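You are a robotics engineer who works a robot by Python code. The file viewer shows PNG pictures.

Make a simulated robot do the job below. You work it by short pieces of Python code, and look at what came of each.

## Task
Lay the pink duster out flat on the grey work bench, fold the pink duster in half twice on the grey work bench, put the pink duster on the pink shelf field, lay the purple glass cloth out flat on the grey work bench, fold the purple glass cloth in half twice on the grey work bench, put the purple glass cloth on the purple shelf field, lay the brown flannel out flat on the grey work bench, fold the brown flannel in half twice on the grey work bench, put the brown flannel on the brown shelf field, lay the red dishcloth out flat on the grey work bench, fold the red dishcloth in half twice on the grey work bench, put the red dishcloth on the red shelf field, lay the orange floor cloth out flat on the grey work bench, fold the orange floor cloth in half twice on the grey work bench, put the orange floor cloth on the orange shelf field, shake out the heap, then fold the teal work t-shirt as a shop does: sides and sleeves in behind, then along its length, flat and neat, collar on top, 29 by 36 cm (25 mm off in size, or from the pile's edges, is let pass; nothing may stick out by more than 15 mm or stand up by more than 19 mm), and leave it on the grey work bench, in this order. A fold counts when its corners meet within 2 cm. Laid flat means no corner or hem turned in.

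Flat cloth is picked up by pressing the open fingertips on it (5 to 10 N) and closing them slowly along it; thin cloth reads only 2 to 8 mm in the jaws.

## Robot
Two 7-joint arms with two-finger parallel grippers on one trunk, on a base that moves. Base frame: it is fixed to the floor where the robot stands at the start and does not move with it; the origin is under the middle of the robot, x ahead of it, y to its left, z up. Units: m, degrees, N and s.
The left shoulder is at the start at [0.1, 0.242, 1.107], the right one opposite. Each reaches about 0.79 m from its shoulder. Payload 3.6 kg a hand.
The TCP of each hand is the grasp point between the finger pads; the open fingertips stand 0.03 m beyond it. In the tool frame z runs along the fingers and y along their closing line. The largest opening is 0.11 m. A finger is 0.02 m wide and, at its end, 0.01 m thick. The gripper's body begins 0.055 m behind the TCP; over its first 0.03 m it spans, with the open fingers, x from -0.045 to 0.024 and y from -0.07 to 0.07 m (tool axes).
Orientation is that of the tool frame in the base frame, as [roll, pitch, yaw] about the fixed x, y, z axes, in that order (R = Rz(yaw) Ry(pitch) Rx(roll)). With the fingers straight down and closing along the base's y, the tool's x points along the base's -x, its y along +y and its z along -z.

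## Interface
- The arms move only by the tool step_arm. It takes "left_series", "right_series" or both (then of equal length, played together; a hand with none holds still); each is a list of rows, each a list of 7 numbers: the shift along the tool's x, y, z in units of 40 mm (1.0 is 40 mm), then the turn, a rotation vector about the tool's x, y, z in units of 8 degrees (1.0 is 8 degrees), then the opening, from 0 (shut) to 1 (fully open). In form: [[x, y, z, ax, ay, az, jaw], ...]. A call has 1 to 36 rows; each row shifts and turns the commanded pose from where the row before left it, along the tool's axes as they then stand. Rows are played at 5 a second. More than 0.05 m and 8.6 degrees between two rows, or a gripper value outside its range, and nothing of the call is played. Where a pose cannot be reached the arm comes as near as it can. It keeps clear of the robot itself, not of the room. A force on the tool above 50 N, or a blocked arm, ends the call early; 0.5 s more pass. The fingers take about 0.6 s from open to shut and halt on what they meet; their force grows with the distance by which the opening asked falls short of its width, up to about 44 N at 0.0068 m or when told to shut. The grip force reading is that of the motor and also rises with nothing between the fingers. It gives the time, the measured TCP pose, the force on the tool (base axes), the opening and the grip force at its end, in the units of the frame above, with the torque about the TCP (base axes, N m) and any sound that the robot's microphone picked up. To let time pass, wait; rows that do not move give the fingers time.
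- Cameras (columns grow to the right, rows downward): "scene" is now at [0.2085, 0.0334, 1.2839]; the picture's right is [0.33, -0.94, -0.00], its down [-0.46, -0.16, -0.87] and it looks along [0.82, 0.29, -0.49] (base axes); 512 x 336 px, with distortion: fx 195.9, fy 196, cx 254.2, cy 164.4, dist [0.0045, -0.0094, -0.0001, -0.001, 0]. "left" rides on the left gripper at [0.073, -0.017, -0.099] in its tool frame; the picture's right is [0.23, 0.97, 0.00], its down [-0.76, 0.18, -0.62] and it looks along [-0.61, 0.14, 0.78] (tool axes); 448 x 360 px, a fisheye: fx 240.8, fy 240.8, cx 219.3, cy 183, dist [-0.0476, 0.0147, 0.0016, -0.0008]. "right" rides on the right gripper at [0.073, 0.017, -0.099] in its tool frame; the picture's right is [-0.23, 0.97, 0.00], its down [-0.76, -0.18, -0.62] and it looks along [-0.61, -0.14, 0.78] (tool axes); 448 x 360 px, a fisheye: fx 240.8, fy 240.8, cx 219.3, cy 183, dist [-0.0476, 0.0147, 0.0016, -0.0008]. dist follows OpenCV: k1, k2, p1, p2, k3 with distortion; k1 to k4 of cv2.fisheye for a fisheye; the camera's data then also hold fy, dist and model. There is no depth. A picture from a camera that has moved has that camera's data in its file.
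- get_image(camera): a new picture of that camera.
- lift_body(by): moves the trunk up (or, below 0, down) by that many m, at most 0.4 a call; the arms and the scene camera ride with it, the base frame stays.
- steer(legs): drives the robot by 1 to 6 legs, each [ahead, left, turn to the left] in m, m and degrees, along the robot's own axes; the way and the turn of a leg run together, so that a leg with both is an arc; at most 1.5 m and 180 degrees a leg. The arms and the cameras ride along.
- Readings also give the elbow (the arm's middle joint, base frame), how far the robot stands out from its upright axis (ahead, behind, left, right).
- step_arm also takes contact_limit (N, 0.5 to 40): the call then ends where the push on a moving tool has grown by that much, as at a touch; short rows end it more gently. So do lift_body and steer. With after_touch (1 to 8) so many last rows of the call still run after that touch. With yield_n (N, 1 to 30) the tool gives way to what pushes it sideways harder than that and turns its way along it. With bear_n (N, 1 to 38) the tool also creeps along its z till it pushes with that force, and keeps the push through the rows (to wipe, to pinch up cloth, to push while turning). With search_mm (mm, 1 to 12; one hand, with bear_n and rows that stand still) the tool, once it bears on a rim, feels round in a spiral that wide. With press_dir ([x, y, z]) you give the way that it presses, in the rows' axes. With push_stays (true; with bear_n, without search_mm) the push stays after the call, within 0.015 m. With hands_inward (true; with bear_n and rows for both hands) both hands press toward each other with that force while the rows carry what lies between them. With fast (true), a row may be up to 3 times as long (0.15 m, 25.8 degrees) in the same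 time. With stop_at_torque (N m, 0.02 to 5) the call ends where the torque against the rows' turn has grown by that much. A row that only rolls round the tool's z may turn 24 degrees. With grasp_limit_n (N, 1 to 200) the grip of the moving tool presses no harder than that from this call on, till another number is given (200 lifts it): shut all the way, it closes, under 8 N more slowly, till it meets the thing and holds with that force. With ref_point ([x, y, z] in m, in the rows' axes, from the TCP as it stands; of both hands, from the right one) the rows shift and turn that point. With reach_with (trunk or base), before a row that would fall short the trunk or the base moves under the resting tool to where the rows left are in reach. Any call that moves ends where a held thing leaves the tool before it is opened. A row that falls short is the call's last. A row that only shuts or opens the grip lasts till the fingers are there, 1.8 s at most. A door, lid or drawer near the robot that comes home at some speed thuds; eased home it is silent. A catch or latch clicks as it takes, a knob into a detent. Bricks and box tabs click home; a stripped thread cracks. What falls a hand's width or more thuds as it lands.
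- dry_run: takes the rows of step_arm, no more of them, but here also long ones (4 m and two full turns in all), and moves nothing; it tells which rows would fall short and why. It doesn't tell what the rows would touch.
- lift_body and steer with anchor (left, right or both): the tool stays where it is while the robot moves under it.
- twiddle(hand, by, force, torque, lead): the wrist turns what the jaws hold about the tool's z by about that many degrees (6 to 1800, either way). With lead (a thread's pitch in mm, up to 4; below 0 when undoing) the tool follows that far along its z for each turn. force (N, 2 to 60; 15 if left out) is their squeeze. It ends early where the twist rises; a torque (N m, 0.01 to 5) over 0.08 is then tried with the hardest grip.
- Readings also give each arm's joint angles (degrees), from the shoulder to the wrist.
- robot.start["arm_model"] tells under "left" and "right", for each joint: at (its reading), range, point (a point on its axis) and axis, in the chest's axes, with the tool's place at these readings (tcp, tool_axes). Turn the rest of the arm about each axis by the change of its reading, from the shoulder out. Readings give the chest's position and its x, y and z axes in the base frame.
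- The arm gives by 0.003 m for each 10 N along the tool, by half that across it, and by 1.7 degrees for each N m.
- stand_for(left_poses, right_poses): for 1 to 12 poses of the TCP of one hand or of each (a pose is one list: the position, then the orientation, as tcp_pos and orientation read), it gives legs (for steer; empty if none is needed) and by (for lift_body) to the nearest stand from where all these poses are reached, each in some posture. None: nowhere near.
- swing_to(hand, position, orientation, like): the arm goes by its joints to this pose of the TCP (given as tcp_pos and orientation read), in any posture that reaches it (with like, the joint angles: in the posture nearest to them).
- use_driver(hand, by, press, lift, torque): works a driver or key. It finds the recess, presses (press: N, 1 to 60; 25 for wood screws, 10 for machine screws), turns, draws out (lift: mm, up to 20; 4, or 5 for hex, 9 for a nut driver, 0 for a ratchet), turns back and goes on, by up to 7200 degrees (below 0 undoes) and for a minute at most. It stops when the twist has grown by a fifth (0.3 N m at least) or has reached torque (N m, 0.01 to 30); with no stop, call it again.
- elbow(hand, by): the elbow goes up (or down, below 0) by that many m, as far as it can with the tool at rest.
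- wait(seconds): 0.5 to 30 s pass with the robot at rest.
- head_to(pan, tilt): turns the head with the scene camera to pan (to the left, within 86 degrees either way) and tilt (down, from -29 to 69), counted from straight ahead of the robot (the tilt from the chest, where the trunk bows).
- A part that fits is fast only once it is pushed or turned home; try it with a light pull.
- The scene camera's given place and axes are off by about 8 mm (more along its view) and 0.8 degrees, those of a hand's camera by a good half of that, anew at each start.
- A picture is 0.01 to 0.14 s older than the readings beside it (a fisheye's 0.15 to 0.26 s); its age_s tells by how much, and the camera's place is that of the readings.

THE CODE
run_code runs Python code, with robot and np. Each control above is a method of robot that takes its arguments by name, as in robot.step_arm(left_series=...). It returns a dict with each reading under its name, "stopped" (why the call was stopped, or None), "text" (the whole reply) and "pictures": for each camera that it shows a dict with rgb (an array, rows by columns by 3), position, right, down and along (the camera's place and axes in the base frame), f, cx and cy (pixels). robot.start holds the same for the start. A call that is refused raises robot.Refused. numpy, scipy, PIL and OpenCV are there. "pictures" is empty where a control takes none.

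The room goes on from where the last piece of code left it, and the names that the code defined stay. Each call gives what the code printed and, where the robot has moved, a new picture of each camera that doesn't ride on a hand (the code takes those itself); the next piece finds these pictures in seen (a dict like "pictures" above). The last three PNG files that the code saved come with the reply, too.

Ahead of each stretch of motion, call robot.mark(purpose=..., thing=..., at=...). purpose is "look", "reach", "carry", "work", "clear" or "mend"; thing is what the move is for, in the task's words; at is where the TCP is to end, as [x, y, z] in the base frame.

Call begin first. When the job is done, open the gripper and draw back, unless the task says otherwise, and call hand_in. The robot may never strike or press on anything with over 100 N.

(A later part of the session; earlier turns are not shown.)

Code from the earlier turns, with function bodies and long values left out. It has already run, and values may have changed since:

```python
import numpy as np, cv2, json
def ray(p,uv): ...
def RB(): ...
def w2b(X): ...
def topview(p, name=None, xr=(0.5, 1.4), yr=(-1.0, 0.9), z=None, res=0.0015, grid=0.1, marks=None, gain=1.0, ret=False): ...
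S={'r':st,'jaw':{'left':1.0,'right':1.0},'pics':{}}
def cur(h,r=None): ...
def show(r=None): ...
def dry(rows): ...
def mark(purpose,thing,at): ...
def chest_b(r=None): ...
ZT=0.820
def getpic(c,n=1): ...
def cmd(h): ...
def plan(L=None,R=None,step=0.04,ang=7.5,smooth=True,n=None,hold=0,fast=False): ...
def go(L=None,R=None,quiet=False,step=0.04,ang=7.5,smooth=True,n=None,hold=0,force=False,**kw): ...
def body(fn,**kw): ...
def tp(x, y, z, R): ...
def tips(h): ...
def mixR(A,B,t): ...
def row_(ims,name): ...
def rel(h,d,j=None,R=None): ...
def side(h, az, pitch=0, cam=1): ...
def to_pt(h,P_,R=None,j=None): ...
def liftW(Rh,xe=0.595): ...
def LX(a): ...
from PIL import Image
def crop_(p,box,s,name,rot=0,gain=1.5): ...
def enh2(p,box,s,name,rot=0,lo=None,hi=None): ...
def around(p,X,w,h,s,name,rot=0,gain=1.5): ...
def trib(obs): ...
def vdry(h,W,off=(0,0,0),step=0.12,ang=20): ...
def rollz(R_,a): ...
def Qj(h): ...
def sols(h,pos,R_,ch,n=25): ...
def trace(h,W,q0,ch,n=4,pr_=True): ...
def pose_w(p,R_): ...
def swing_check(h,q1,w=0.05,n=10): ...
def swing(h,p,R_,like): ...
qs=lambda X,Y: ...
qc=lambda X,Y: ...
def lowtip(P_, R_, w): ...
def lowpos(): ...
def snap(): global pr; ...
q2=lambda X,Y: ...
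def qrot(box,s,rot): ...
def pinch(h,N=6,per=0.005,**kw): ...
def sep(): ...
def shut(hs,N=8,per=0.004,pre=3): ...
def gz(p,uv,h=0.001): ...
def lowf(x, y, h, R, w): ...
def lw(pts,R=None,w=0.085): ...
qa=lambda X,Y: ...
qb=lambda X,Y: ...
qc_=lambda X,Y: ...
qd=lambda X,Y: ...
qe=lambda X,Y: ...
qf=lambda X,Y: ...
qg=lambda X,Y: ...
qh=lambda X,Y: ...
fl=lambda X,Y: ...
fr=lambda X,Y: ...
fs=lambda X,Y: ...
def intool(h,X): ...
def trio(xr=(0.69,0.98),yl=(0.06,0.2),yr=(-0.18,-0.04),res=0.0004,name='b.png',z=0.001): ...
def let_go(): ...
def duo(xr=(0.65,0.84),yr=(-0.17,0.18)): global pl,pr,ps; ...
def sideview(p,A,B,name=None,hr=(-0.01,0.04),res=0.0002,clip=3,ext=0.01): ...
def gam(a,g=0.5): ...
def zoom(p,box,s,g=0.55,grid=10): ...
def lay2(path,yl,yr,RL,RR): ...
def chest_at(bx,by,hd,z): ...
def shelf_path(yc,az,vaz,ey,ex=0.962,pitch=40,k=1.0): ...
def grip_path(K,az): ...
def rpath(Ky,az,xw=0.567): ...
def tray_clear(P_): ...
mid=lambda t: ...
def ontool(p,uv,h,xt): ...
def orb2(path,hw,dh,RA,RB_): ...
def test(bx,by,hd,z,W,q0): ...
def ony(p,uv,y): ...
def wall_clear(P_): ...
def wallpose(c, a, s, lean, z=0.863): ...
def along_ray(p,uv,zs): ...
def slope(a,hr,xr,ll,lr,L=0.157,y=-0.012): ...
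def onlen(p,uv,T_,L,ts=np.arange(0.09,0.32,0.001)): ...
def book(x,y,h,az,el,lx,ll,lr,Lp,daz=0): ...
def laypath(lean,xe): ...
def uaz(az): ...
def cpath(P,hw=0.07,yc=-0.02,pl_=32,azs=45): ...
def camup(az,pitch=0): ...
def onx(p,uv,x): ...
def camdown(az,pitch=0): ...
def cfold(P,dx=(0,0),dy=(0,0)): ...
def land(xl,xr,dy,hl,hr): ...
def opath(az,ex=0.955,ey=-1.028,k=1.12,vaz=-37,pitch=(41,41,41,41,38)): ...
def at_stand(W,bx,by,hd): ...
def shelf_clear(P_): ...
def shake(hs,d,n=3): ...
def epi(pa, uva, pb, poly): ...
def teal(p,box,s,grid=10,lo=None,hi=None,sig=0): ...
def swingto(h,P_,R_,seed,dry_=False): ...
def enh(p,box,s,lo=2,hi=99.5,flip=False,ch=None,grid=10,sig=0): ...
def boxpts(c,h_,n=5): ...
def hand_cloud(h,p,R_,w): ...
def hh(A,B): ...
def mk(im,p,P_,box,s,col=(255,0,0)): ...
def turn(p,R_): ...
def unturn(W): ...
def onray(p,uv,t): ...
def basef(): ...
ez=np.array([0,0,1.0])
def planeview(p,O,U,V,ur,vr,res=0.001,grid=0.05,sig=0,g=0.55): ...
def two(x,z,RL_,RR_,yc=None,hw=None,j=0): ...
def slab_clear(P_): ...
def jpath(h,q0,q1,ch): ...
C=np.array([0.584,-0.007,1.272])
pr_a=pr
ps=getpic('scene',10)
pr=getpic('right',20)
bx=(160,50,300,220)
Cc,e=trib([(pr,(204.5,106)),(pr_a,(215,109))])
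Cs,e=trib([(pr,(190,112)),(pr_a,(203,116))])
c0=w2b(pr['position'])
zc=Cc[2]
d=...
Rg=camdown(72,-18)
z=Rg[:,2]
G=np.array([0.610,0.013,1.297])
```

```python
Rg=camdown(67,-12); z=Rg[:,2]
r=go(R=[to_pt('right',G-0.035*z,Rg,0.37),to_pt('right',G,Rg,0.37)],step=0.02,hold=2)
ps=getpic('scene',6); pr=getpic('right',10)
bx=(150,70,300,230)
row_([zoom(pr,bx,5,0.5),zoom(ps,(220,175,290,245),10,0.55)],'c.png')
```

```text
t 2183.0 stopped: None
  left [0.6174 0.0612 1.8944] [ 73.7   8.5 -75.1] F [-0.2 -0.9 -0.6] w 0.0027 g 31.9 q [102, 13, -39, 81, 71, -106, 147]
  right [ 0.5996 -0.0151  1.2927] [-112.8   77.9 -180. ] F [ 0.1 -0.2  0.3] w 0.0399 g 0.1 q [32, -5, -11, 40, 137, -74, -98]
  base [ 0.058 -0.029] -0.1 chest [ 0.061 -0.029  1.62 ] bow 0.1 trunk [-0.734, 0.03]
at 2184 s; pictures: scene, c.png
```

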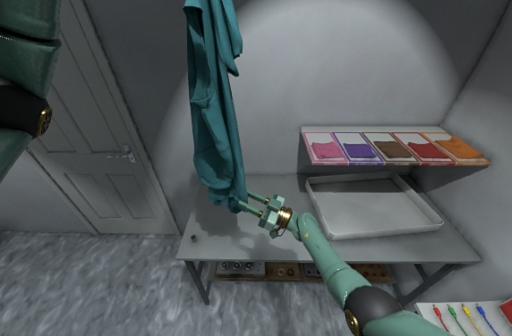

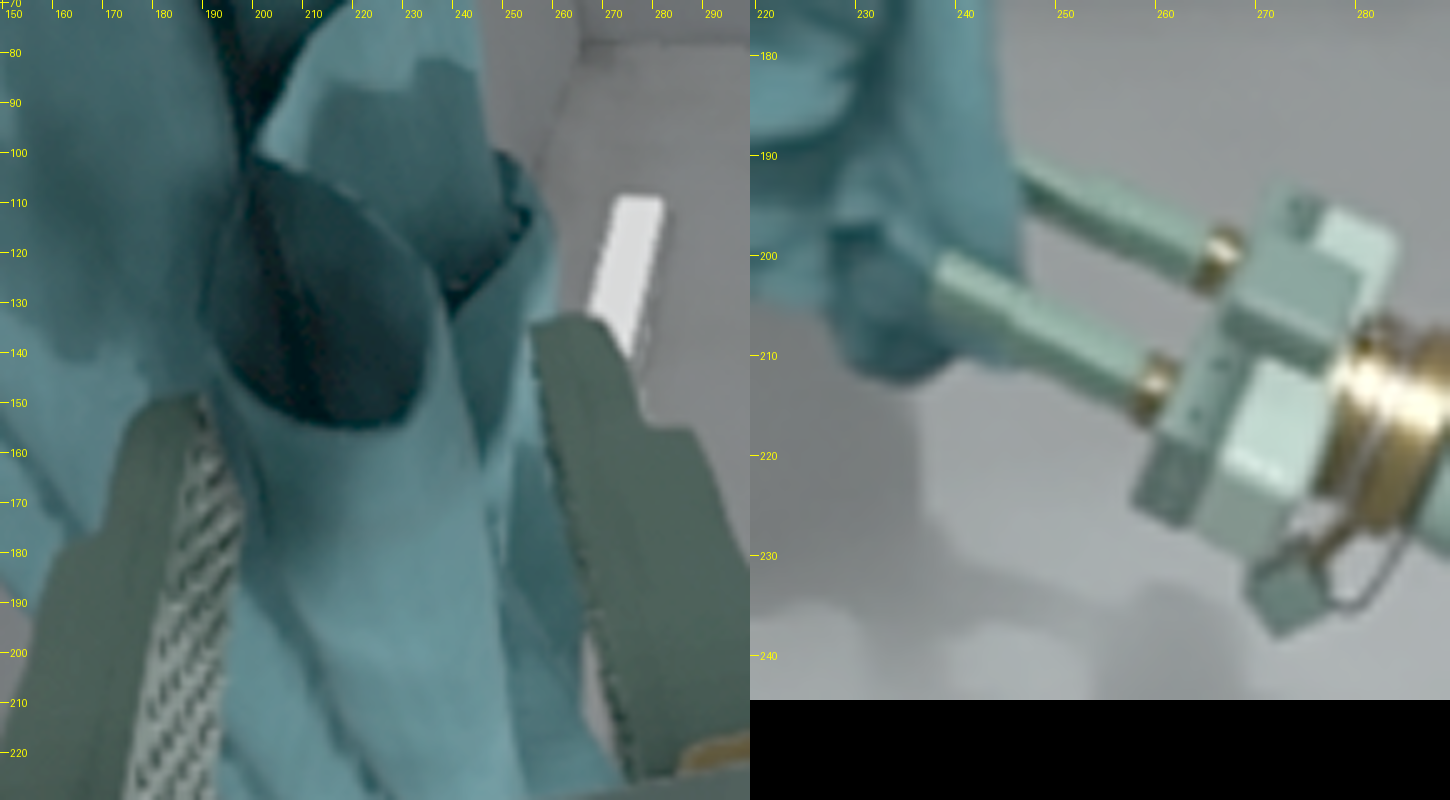

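```python
r=go(R=[rel('right',0.003*z+[0.003,-0.001,-0.002],j=0.0)],n=5,smooth=False,hold=3)
ps=getpic('scene',4); pr=getpic('right',8)
bx=(150,70,300,230)
row_([zoom(pr,bx,5,0.5),zoom(ps,(220,175,290,245),10,0.55)],'c.png'); print(sep())
b0,hd,f,l=basef()
RLs=side('left',-58,28,-1); RRs=camdown(65,58)
L0,R0_=cur('left')[1],cur('right')[1]
TL,TR=tips('left'),tips('right'); c0=(TL+TR)/2; v0=(TR-TL)/np.linalg.norm(TR-TL)
c1=np.array([0.56,-0.03,1.57]); v1=np.array([0,-1.0,0])
WL=[];WR=[]
for t in(0.25,0.5,0.75,1.0):
    v=v0*(1-t)+v1*t; v/=np.linalg.norm(v); c=c0*(1-t)+c1*t; s=0.585
    a=mixR(L0,RLs,t); b=mixR(R0_,RRs,t)
    WL.append((tp(*(c-v*s/2),a),a,0)); WR.append((tp(*(c+v*s/2),b),b,0))
trace('left',[cur('left')]+WL,S['r']['left_joint angles'],chest_b()); trace('right',[cur('right')]+WR,S['r']['right_joint angles'],chest_b())
rows=plan(WL,WR); print(len(rows['left']),dry(rows))
```

```text
t 2186.3 stopped: None
  left [0.6156 0.0616 1.8933] [ 73.7   8.4 -75.3] F [-0.5  0.6 -1.2] w 0.0027 g 31.4 q [102, 13, -39, 81, 71, -106, 147]
  right [ 0.6035 -0.0129  1.2899] [-112.5   77.8  179.7] F [-0.4 -0.7  0.3] w 0.0023 g 44.2 q [34, -6, -11, 36, 138, -75, -99]
  base [ 0.059 -0.029] -0.1 chest [ 0.06  -0.029  1.62 ] bow 0.0 trunk [-0.734, 0.03]
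0.5916197858024265
   [ 102   13  -39   82   71 -106  147] e 0.000 elbow [0.38 0.26 1.71]
   [  95   25  -31   89   88 -107  137] e 0.000 elbow [0.36 0.33 1.67]
   [  80   39  -19   95  106 -105  121] e 0.000 elbow [0.33 0.4  1.6 ]
   [  57   47   -7   98  119 -102  104] e 0.000 elbow [0.27 0.44 1.53]
   [  42   47   -1   98  127 -104   91] e 0.000 elbow [0.24 0.44 1.48]
   [  34   -6  -10   35  138  -75 -100] e 0.000 elbow [ 0.28 -0.23  1.38]
   [ 24  17 -21  73 123 -62 -68] e 0.000 elbow [ 0.23 -0.35  1.36]
   [ 31  42 -25  89 121 -68 -39] e 0.000 elbow [ 0.23 -0.47  1.43]
   [ 52  56 -33  92 129 -90 -14] e 0.000 elbow [ 0.24 -0.52  1.52]
   [  80   54  -48   86  140 -119    9] e 0.000 elbow [ 0.28 -0.51  1.6 ]
13 every row is in reach
at 2187 s; pictures: scene, c.png
```

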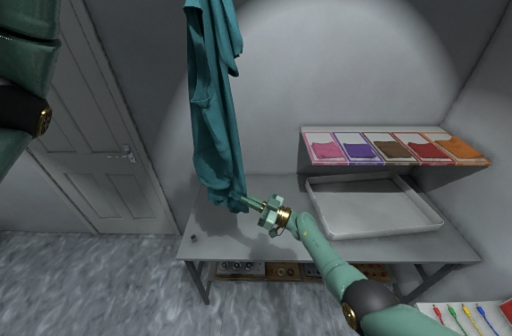

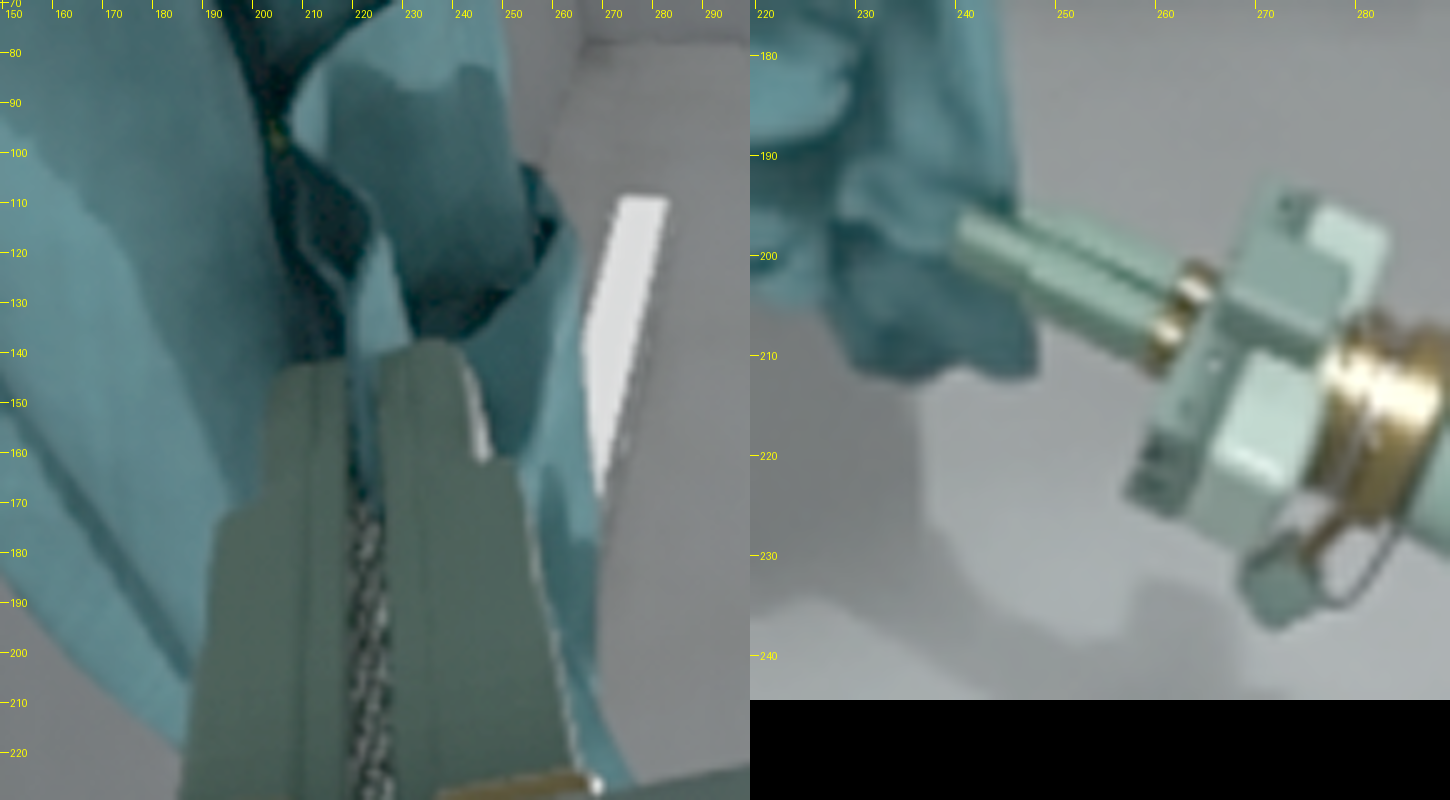

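```python
mark('work','teal work t-shirt',WR[-1][0])
r=go(L=WL,R=WR,step=0.035,hold=3)
print(sep())
ps=getpic('scene',10); TL,TR=tips('left'),tips('right'); U=(TR-TL)/sep()
row_([planeview(ps,TL,U,-ez,(-0.12,0.70),(-0.06,0.76)),planeview(ps,TL,U,-ez,(-0.12,0.70),(-0.06,0.76),sig=3)],'a.png')
```

```text
t 2190.2 stopped: None
  left [0.5455 0.2833 1.5867] [ 32.1   0.1 -62.3] F [-0.1 -0.8 -0.4] w 0.0027 g 31.4 q [42, 46, 0, 98, 127, -105, 92]
  right [ 0.5544 -0.3358  1.5956] [65.4 32.  -0.3] F [ 0.5 -0.2 -0.3] w 0.0023 g 44.3 q [80, 55, -48, 86, 140, -119, 8]
  base [ 0.058 -0.029] -0.1 chest [ 0.061 -0.029  1.621] bow 0.0 trunk [-0.734, 0.03]
0.5822118155670872
at 2192 s; pictures: scene, a.png
```

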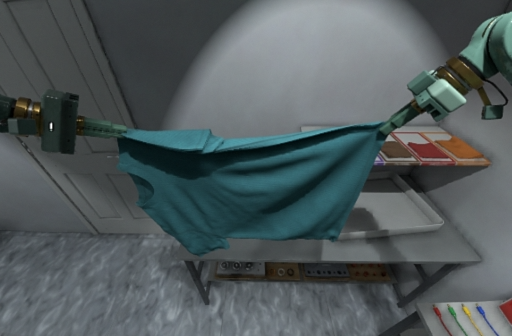

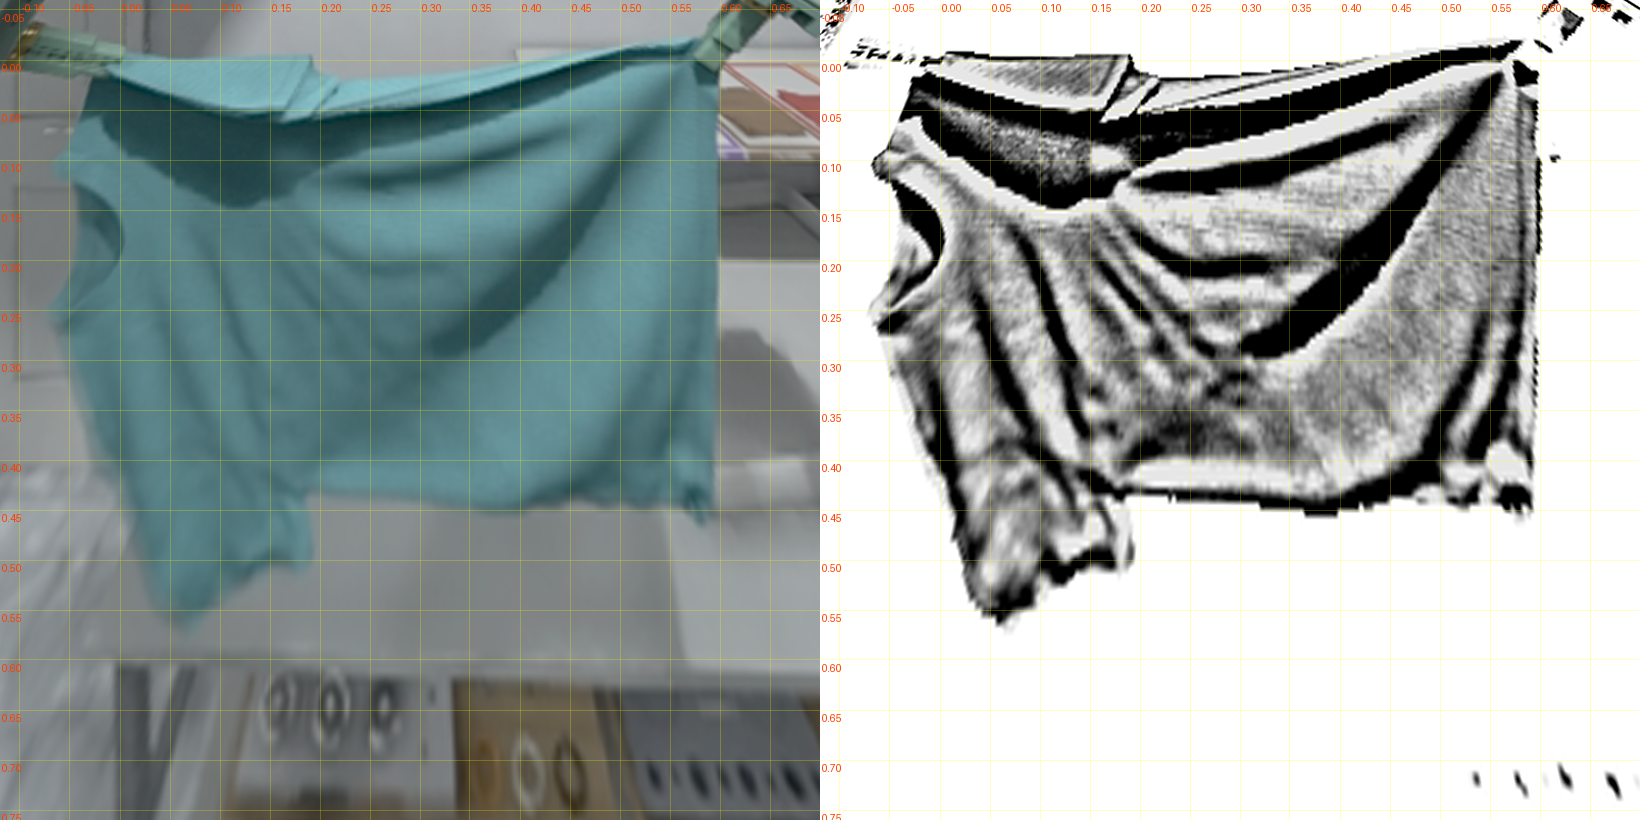

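```python
def ten(): 
    r=S['r']; k=[x for x in r if 'force' in x and 'finger' not in x]; 
    return k
print(ten())
r=go(L=[rel('left',[0,0.011,0])],R=[rel('right',[0,-0.011,0])],n=3,hold=4); print(sep())
ps=getpic('scene',10); TL,TR=tips('left'),tips('right'); U=(TR-TL)/sep()
row_([planeview(ps,TL,U,-ez,(-0.12,0.70),(-0.06,0.66)),planeview(ps,TL,U,-ez,(-0.12,0.70),(-0.06,0.66),sig=3)],'a.png')
```

```text
['left_force', 'left_mean force', 'right_force', 'right_mean force']
t 2193.4 stopped: None
  left [0.5455 0.293  1.5864] [ 32.1   0.1 -62.3] F [ 0.1 -1.8 -0.4] w 0.0027 g 31.5 q [41, 47, 0, 97, 128, -105, 91]
  right [ 0.5536 -0.3479  1.5962] [65.4 32.1 -0.2] F [-0.3  1.8 -0.5] w 0.0023 g 43.9 q [80, 55, -48, 85, 141, -119, 7]
  base [ 0.059 -0.029] -0.1 chest [ 0.061 -0.029  1.621] bow 0.0 trunk [-0.734, 0.03]
0.6039813336126821
at 2194 s; pictures: scene, a.png
```

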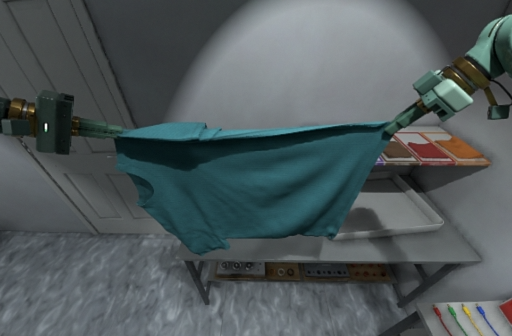

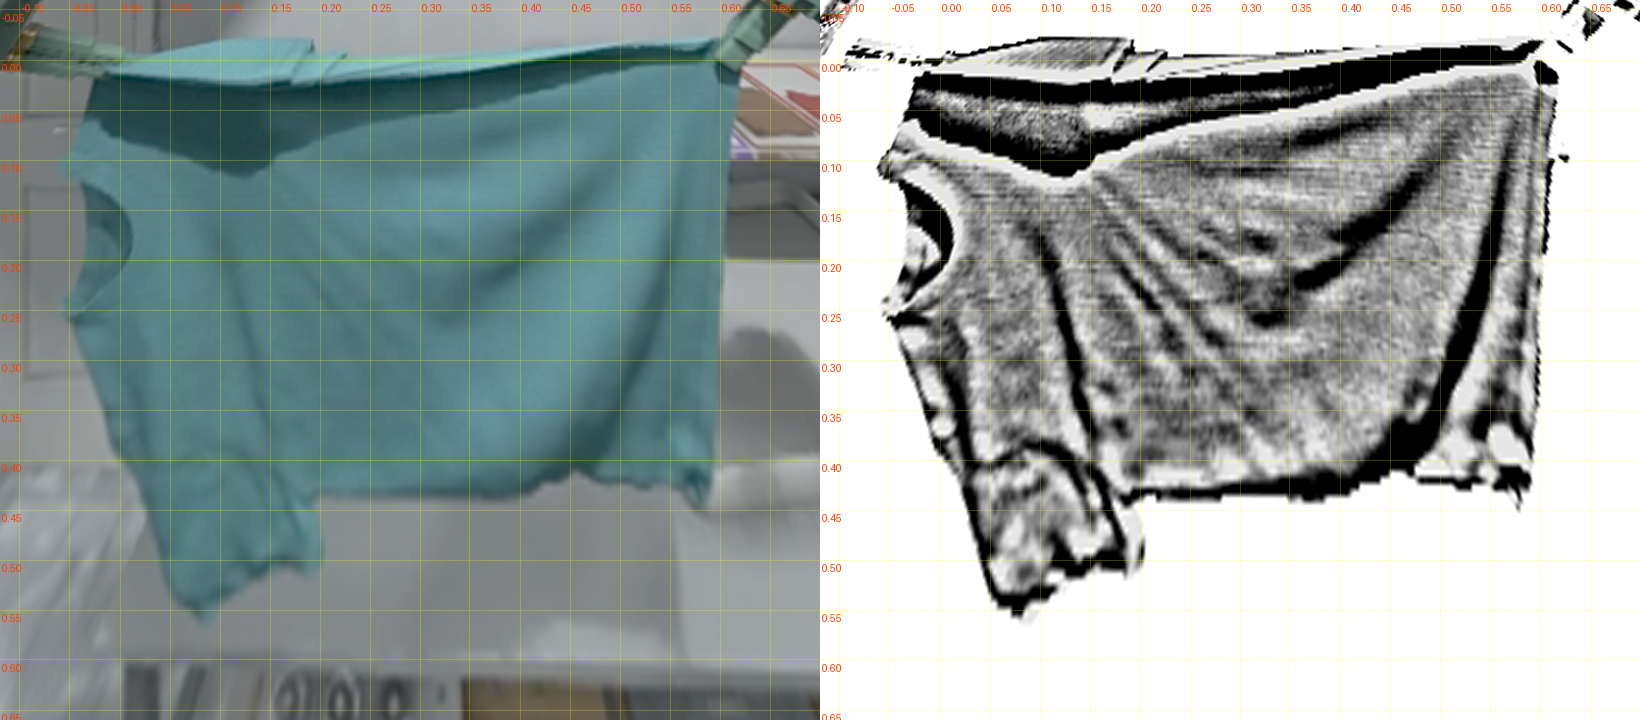

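```python
ps=getpic('scene',40); pl=getpic('left',12); pr=getpic('right',12)
bx=(105,140,185,230)
row_([zoom(ps,bx,10,0.6),enh(ps,bx,10,sig=4,lo=2,hi=98)],'a.png')
row_([zoom(pl,(0,0,448,360),1.8,0.5,grid=50),zoom(pr,(0,0,448,360),1.8,0.5,grid=50)],'c.png')
```

```text
at 2194 s; pictures: a.png, c.png
```

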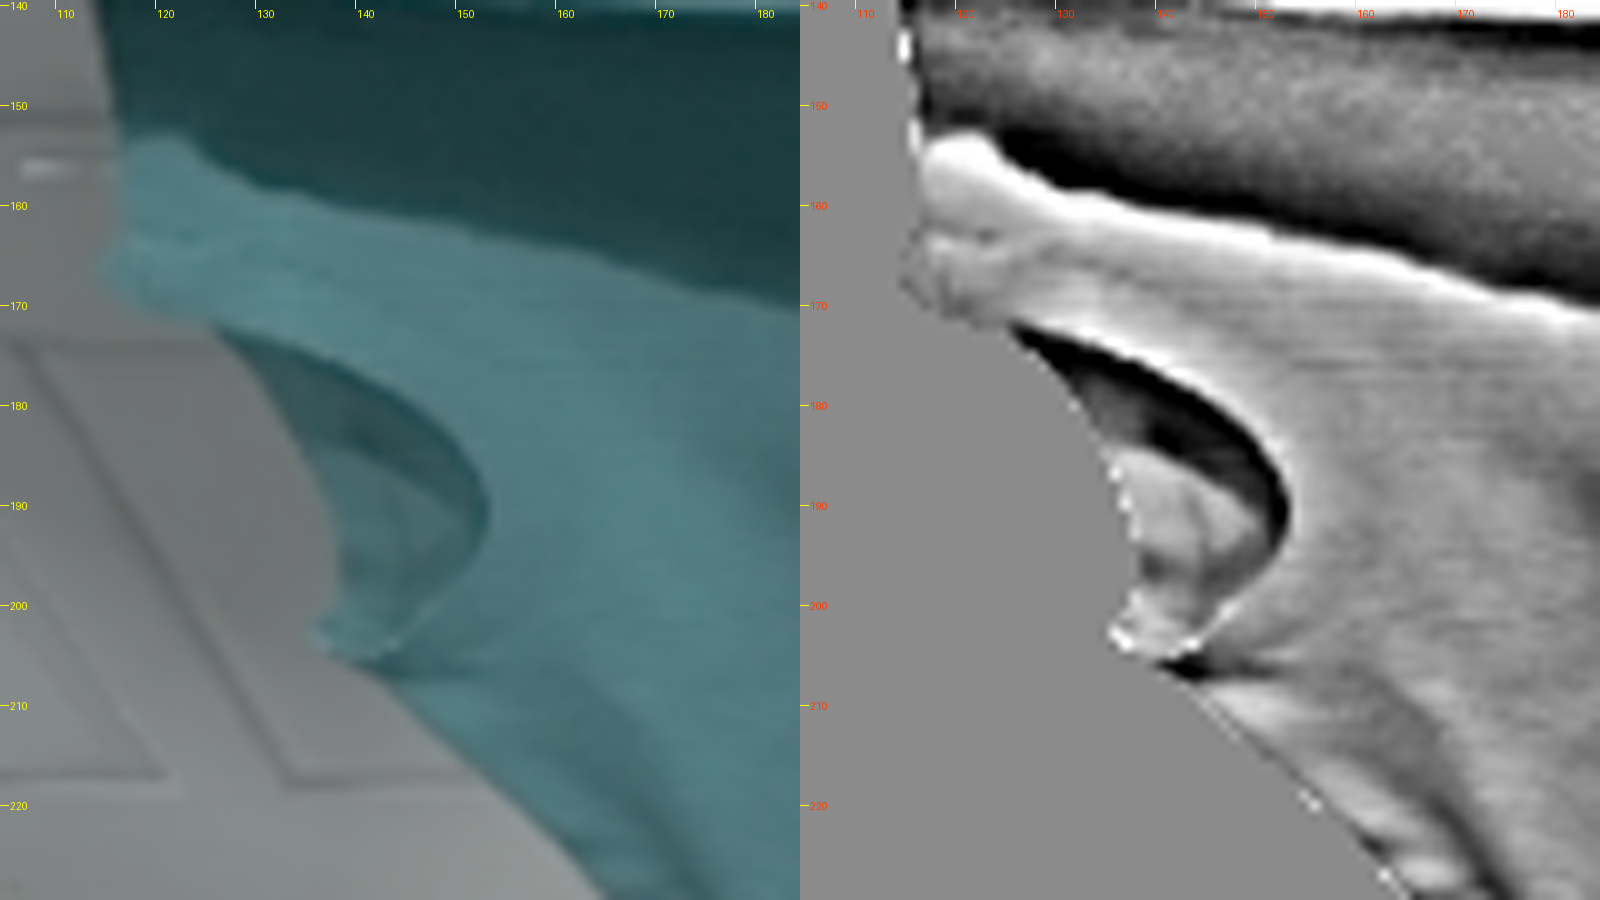

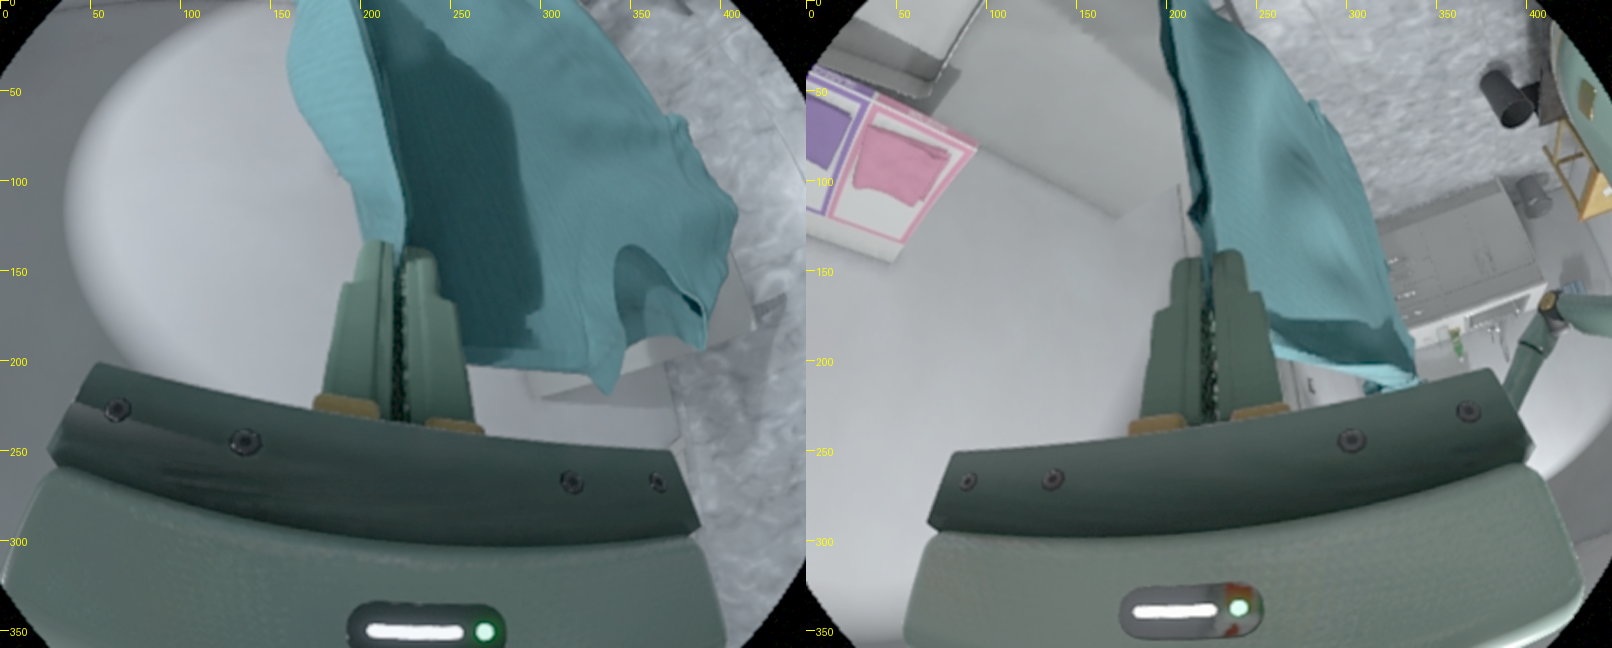

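```python
mark('work','teal work t-shirt',cur('left')[0])
r=go(L=[rel('left',[-0.06,-0.008,0])],R=[rel('right',[-0.06,-0.012,0])],quiet=True)
r=shake(['left','right'],np.array([-0.03,0,-0.08]),2)
r=body('lift_body',by=-0.4); show(r); print(tips('left'),tips('right'),sep())
r=body('head_to',pan=0,tilt=46)
ps=getpic('scene',10); TL,TR=tips('left'),tips('right'); U=(TR-TL)/sep()
row_([planeview(ps,TL,U,-ez,(-0.12,0.70),(-0.06,0.66)),planeview(ps,TL,U,-ez,(-0.12,0.70),(-0.06,0.66),sig=3)],'a.png')
```

```text
t 2202.2 stopped: None
  left [0.4848 0.2852 1.1853] [ 32.   -0.  -62.4] F [-0.1 -1.6 -1.1] w 0.0027 g 31.4 q [6, 76, 21, 120, 140, -72, 77]
  right [ 0.4933 -0.3593  1.1977] [65.2 31.9  0. ] F [-0.2  2.4 -0.8] w 0.0023 g 43.7 q [82, 74, -45, 108, 149, -112, 10]
  base [ 0.058 -0.029] -0.1 chest [ 0.102 -0.028  1.221] bow 6.8 trunk [-0.334, 0.43]
[0.49885092 0.26268666 1.17140112] [ 0.49992402 -0.34488291  1.17223085] 0.6075710866014135
at 2203 s; pictures: scene, a.png
```

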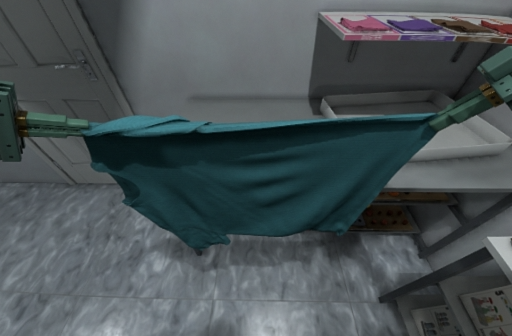

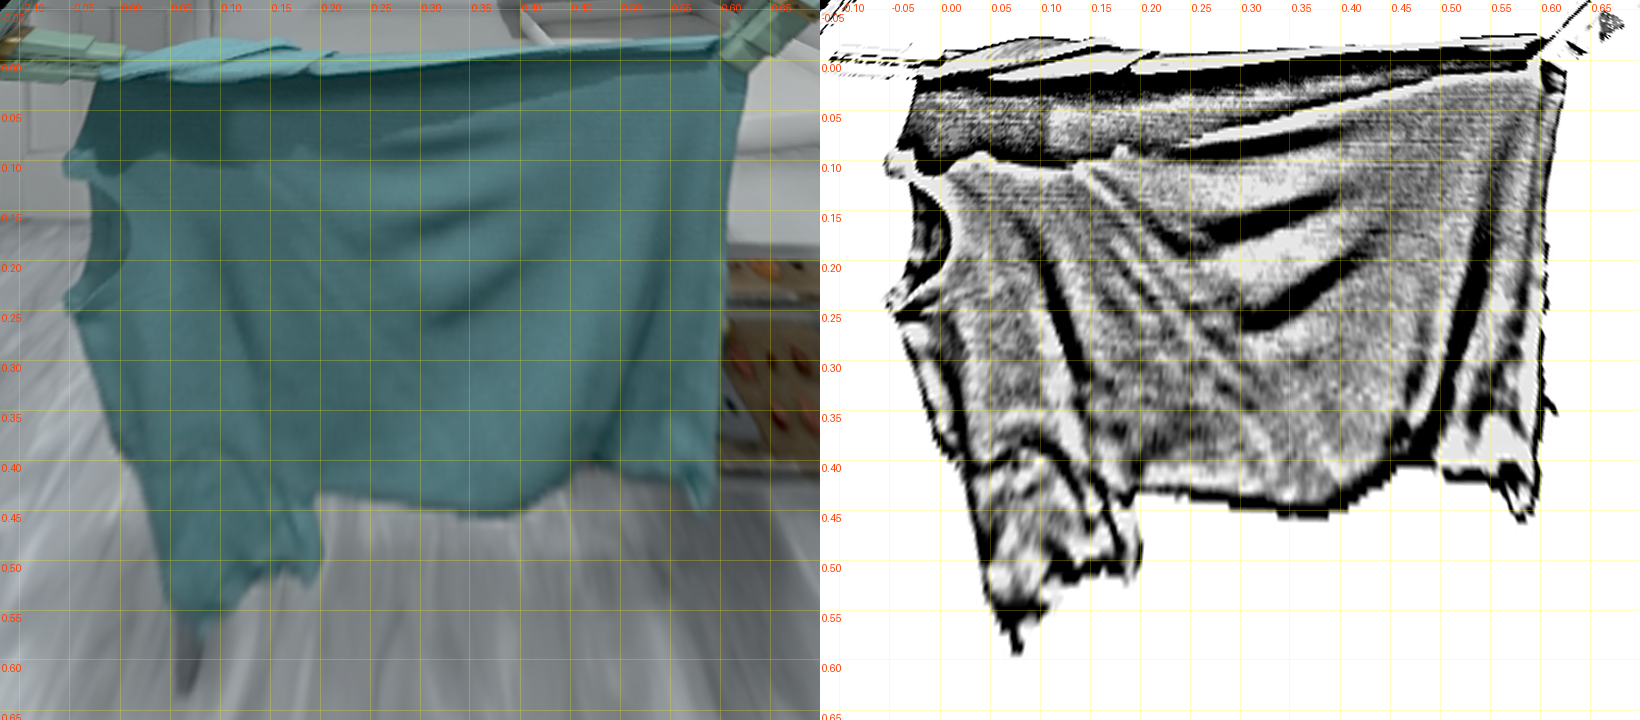

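```python
YC=-0.047; HW=0.3075
RaL,RaR=side('left',-55,35,-1),camdown(55,55); RbL,RbR=side('left',-38,46,-1),camdown(28,58)
a,b=two(0.52,1.0,RaL,RaR)
mark('work','teal work t-shirt',[0.90,0.27,0.88])
r=go(L=[a],R=[b],hold=2); print(sep())
r=body('steer',legs=[[0.24,-0.018,0]]); show(r); print(tips('left'),tips('right'))
ps=getpic('scene',4)
zoom(ps,(0,0,512,336),2.2,0.6,grid=50).save('a.png')
```

```text
t 2204.9 stopped: None
  left [0.5038 0.2794 1.0139] [ 35.1   0.3 -55. ] F [ 0.1 -2.6 -1.1] w 0.0027 g 31.9 q [3, 65, 2, 117, 116, -63, 67]
  right [ 0.51   -0.3667  1.0262] [55.2 35.1 -0.1] F [-0.5  2.5 -1.8] w 0.0023 g 44.3 q [52, 82, -49, 114, 119, -68, -11]
  base [ 0.058 -0.029] -0.1 chest [ 0.102 -0.028  1.221] bow 6.8 trunk [-0.334, 0.43]
0.6119436703851039
t 2208.1 stopped: None
  left [0.7408 0.2628 1.0163] [ 35.1   0.3 -55. ] F [-0.3 -2.  -1. ] w 0.0027 g 32.2 q [3, 65, 3, 117, 116, -63, 67]
  right [ 0.7472 -0.3839  1.0269] [55.2 35.1 -0.1] F [-0.8  3.6 -0.6] w 0.0023 g 44.1 q [52, 82, -49, 114, 119, -68, -11]
  base [ 0.296 -0.046] 0.4 chest [ 0.339 -0.046  1.221] bow 6.8 trunk [-0.335, 0.429]
[0.75501397 0.24279103 0.99909294] [ 0.75704812 -0.3697582   1.00235555]
at 2209 s; pictures: scene, a.png
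```

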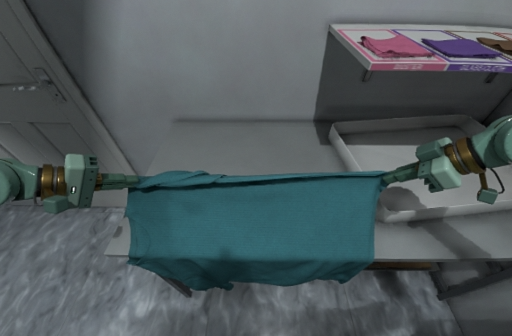

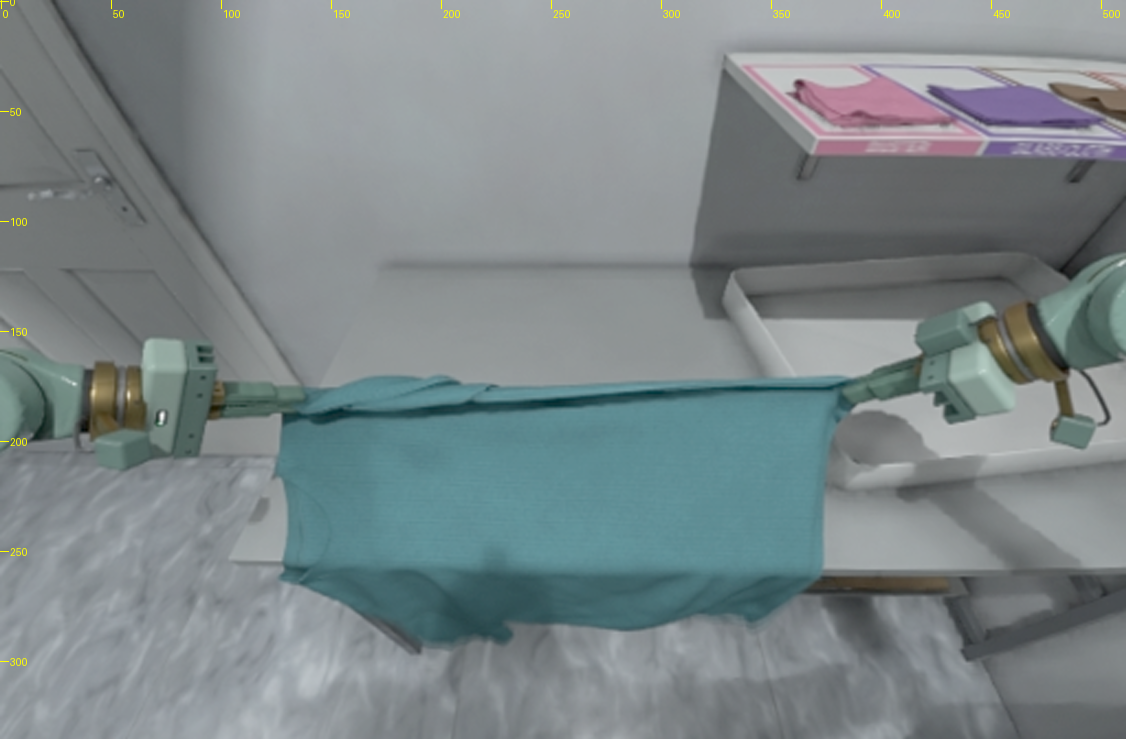

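```python
YC=-0.05; HW=0.306
WL=[];WR=[]
for x,z,t in((0.82,1.0,0.3),(0.872,0.93,0.7),(0.895,0.862,1)):
    a,b=two(x,z,mixR(RaL,RbL,t),mixR(RaR,RbR,t)); WL.append(a); WR.append(b)
def tray_clear(P_):
    yw=-0.42+(P_[:,0]-0.75)*0.115
    d=np.stack([np.maximum(0,0.73-P_[:,0]),np.maximum(0,np.abs(P_[:,1]-yw+0.005)-0.008),np.maximum(0,P_[:,2]-0.885)],1)
    return round(float(np.linalg.norm(d,axis=1).min()),4)
print(tray_clear(hand_cloud('right',WR[-1][0],WR[-1][1],0.02)),slab_clear(hand_cloud('left',WL[-1][0],WL[-1][1],0.02)))
r=go(L=WL,R=WR,step=0.025,hold=1); print(tips('left'),tips('right'))
ps=getpic('scene',8)
topview(ps,'b.png',xr=(0.45,1.1),yr=(-0.5,0.42),res=0.0008,grid=0.05,gain=1.4)
```

```text
0.0075 (0.0281, 0.12)
t 2212.6 stopped: None
  left [0.8787 0.2675 0.8821] [ 51.9  -0.2 -43.9] F [-0.3 -2.8  0.5] w 0.0027 g 31.9 q [34, 43, -26, 83, 86, -64, 77]
  right [ 0.8789 -0.363   0.8879] [28.1 32.   0.4] F [-0.8  2.5 -0.5] w 0.0023 g 44.1 q [52, 52, -55, 86, 82, -63, 16]
  base [ 0.296 -0.046] 0.4 chest [ 0.339 -0.046  1.221] bow 6.8 trunk [-0.335, 0.429]
[0.89502031 0.25458858 0.8604836 ] [ 0.892841   -0.35533371  0.86245918]
at 2213 s; pictures: scene, b.png
```

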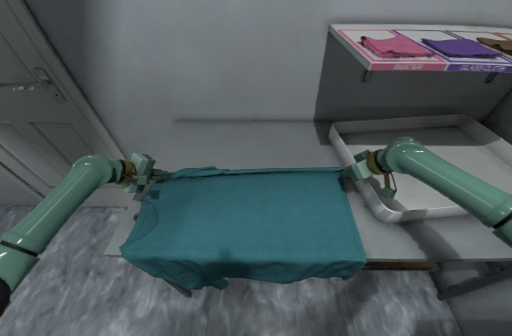

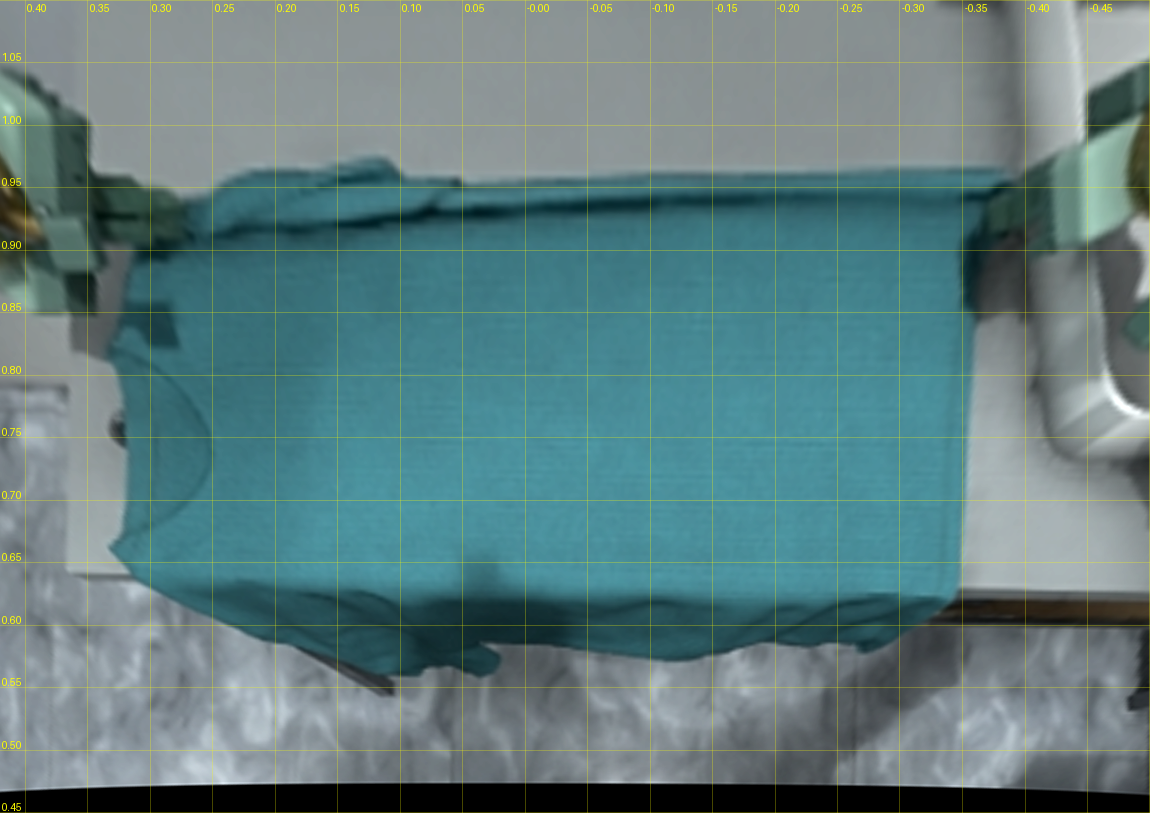

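```python
W={}
pL,RL_=cmd('left'); pR,RR_=cmd('right')
RnL=mixR(camdown(-50,35),side('left',-50,35,-1),0.5); RnR=camdown(48,40)
W['left']=[(pL+[0,0,-0.006],RL_,0.12),(pL+[-0.012,0.04,0.008],RL_,0.16),(pL+[-0.06,0.07,0.08],mixR(RL_,RnL,0.5),0.3),(tp(0.76,0.345,0.97,RnL),RnL,0.35)]
W['right']=[(pR+[0,0.003,0],RR_,0.12),(pR+[-0.008,-0.004,0.035],RR_,0.18),(pR+[-0.06,-0.02,0.10],mixR(RR_,RnR,0.5),0.3),(tp(0.76,-0.40,0.99,RnR),RnR,0.35)]
mark('clear','teal work t-shirt',W['left'][-1][0])
r=go(L=W['left'][:2],R=W['right'][:2],n=6,smooth=False,quiet=True)
r=go(L=W['left'][2:],R=W['right'][2:],step=0.04)
ps=getpic('scene',8)
topview(ps,'b.png',xr=(0.45,1.1),yr=(-0.5,0.42),res=0.0008,grid=0.05,gain=1.4)
```

```text
t 2218.1 stopped: None
  left [0.746  0.3619 0.9855] [ 10.   35.4 -45. ] F [-0.4  0.   0. ] w 0.0379 g 0.1 q [-5, 61, 15, 102, 125, -72, 9]
  right [ 0.7432 -0.4169  1.0101] [47.6 50.1  0.4] F [-0.1 -0.2  0.5] w 0.0388 g 0.0 q [34, 93, -46, 113, 135, -36, -44]
  base [ 0.296 -0.046] 0.4 chest [ 0.34  -0.047  1.22 ] bow 6.9 trunk [-0.335, 0.429]
at 2218 s; pictures: scene, b.png
```

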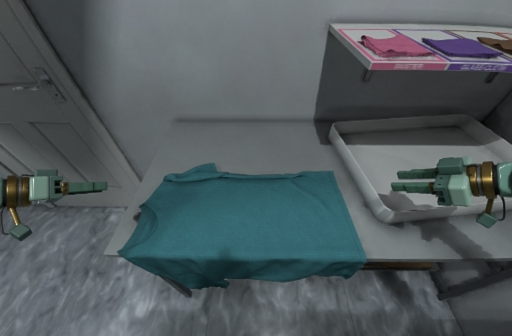

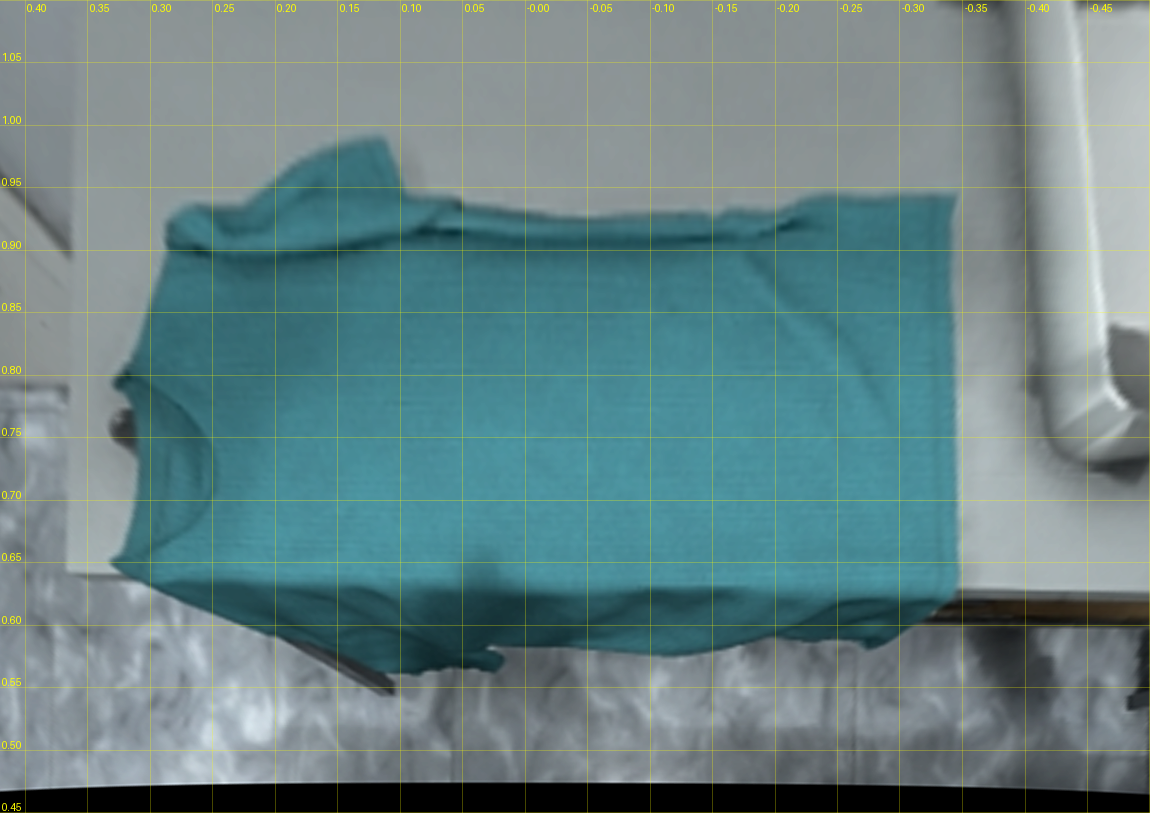

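```python
ps_top=ps
mark('reach','teal work t-shirt',[0.625,0.30,0.76])
r=body('steer',legs=[[-0.22,0.02,0]]); 
r=body('lift_body',by=-0.16); show(r); print(tips('left'),tips('right'))
r=body('head_to',pan=0,tilt=30)
ps=getpic('scene',16); print(w2b(ps['position']))
zoom(ps,(0,60,512,336),2.4,0.6,grid=50).save('a.png')
O=np.array([0.628,0,ZT]); U=np.array([0,-1.0,0])
a=planeview(ps,O,U,-ez,(-0.42,0.45),(-0.08,0.36),res=0.0007); b=planeview(ps,O,U,-ez,(-0.42,0.45),(-0.08,0.36),res=0.0007,sig=3)
im=Image.new('RGB',(a.width,2*a.height)); im.paste(a,(0,0)); im.paste(b,(0,a.height)); im.save('b.png')
```

```text
t 2222.6 stopped: None
  left [0.5239 0.383  0.8249] [ 10.3  35.3 -45. ] F [-0.2 -1.  -0.8] w 0.0379 g 0.0 q [-18, 60, 34, 112, 128, -70, 7]
  right [ 0.5231 -0.3962  0.8507] [47.7 50.   0.4] F [-0.9 -0.  -0.2] w 0.0388 g 0.0 q [52, 105, -62, 123, 146, -28, -59]
  base [ 0.074 -0.029] 0.2 chest [ 0.179 -0.027  1.06 ] bow 16.5 trunk [-0.174, 0.59]
[0.53971074 0.36433175 0.80758711] [ 0.53844621 -0.37910453  0.83141684]
[ 0.31498696 -0.02824302  1.23264378]
at 2224 s; pictures: scene, a.png, b.png
```

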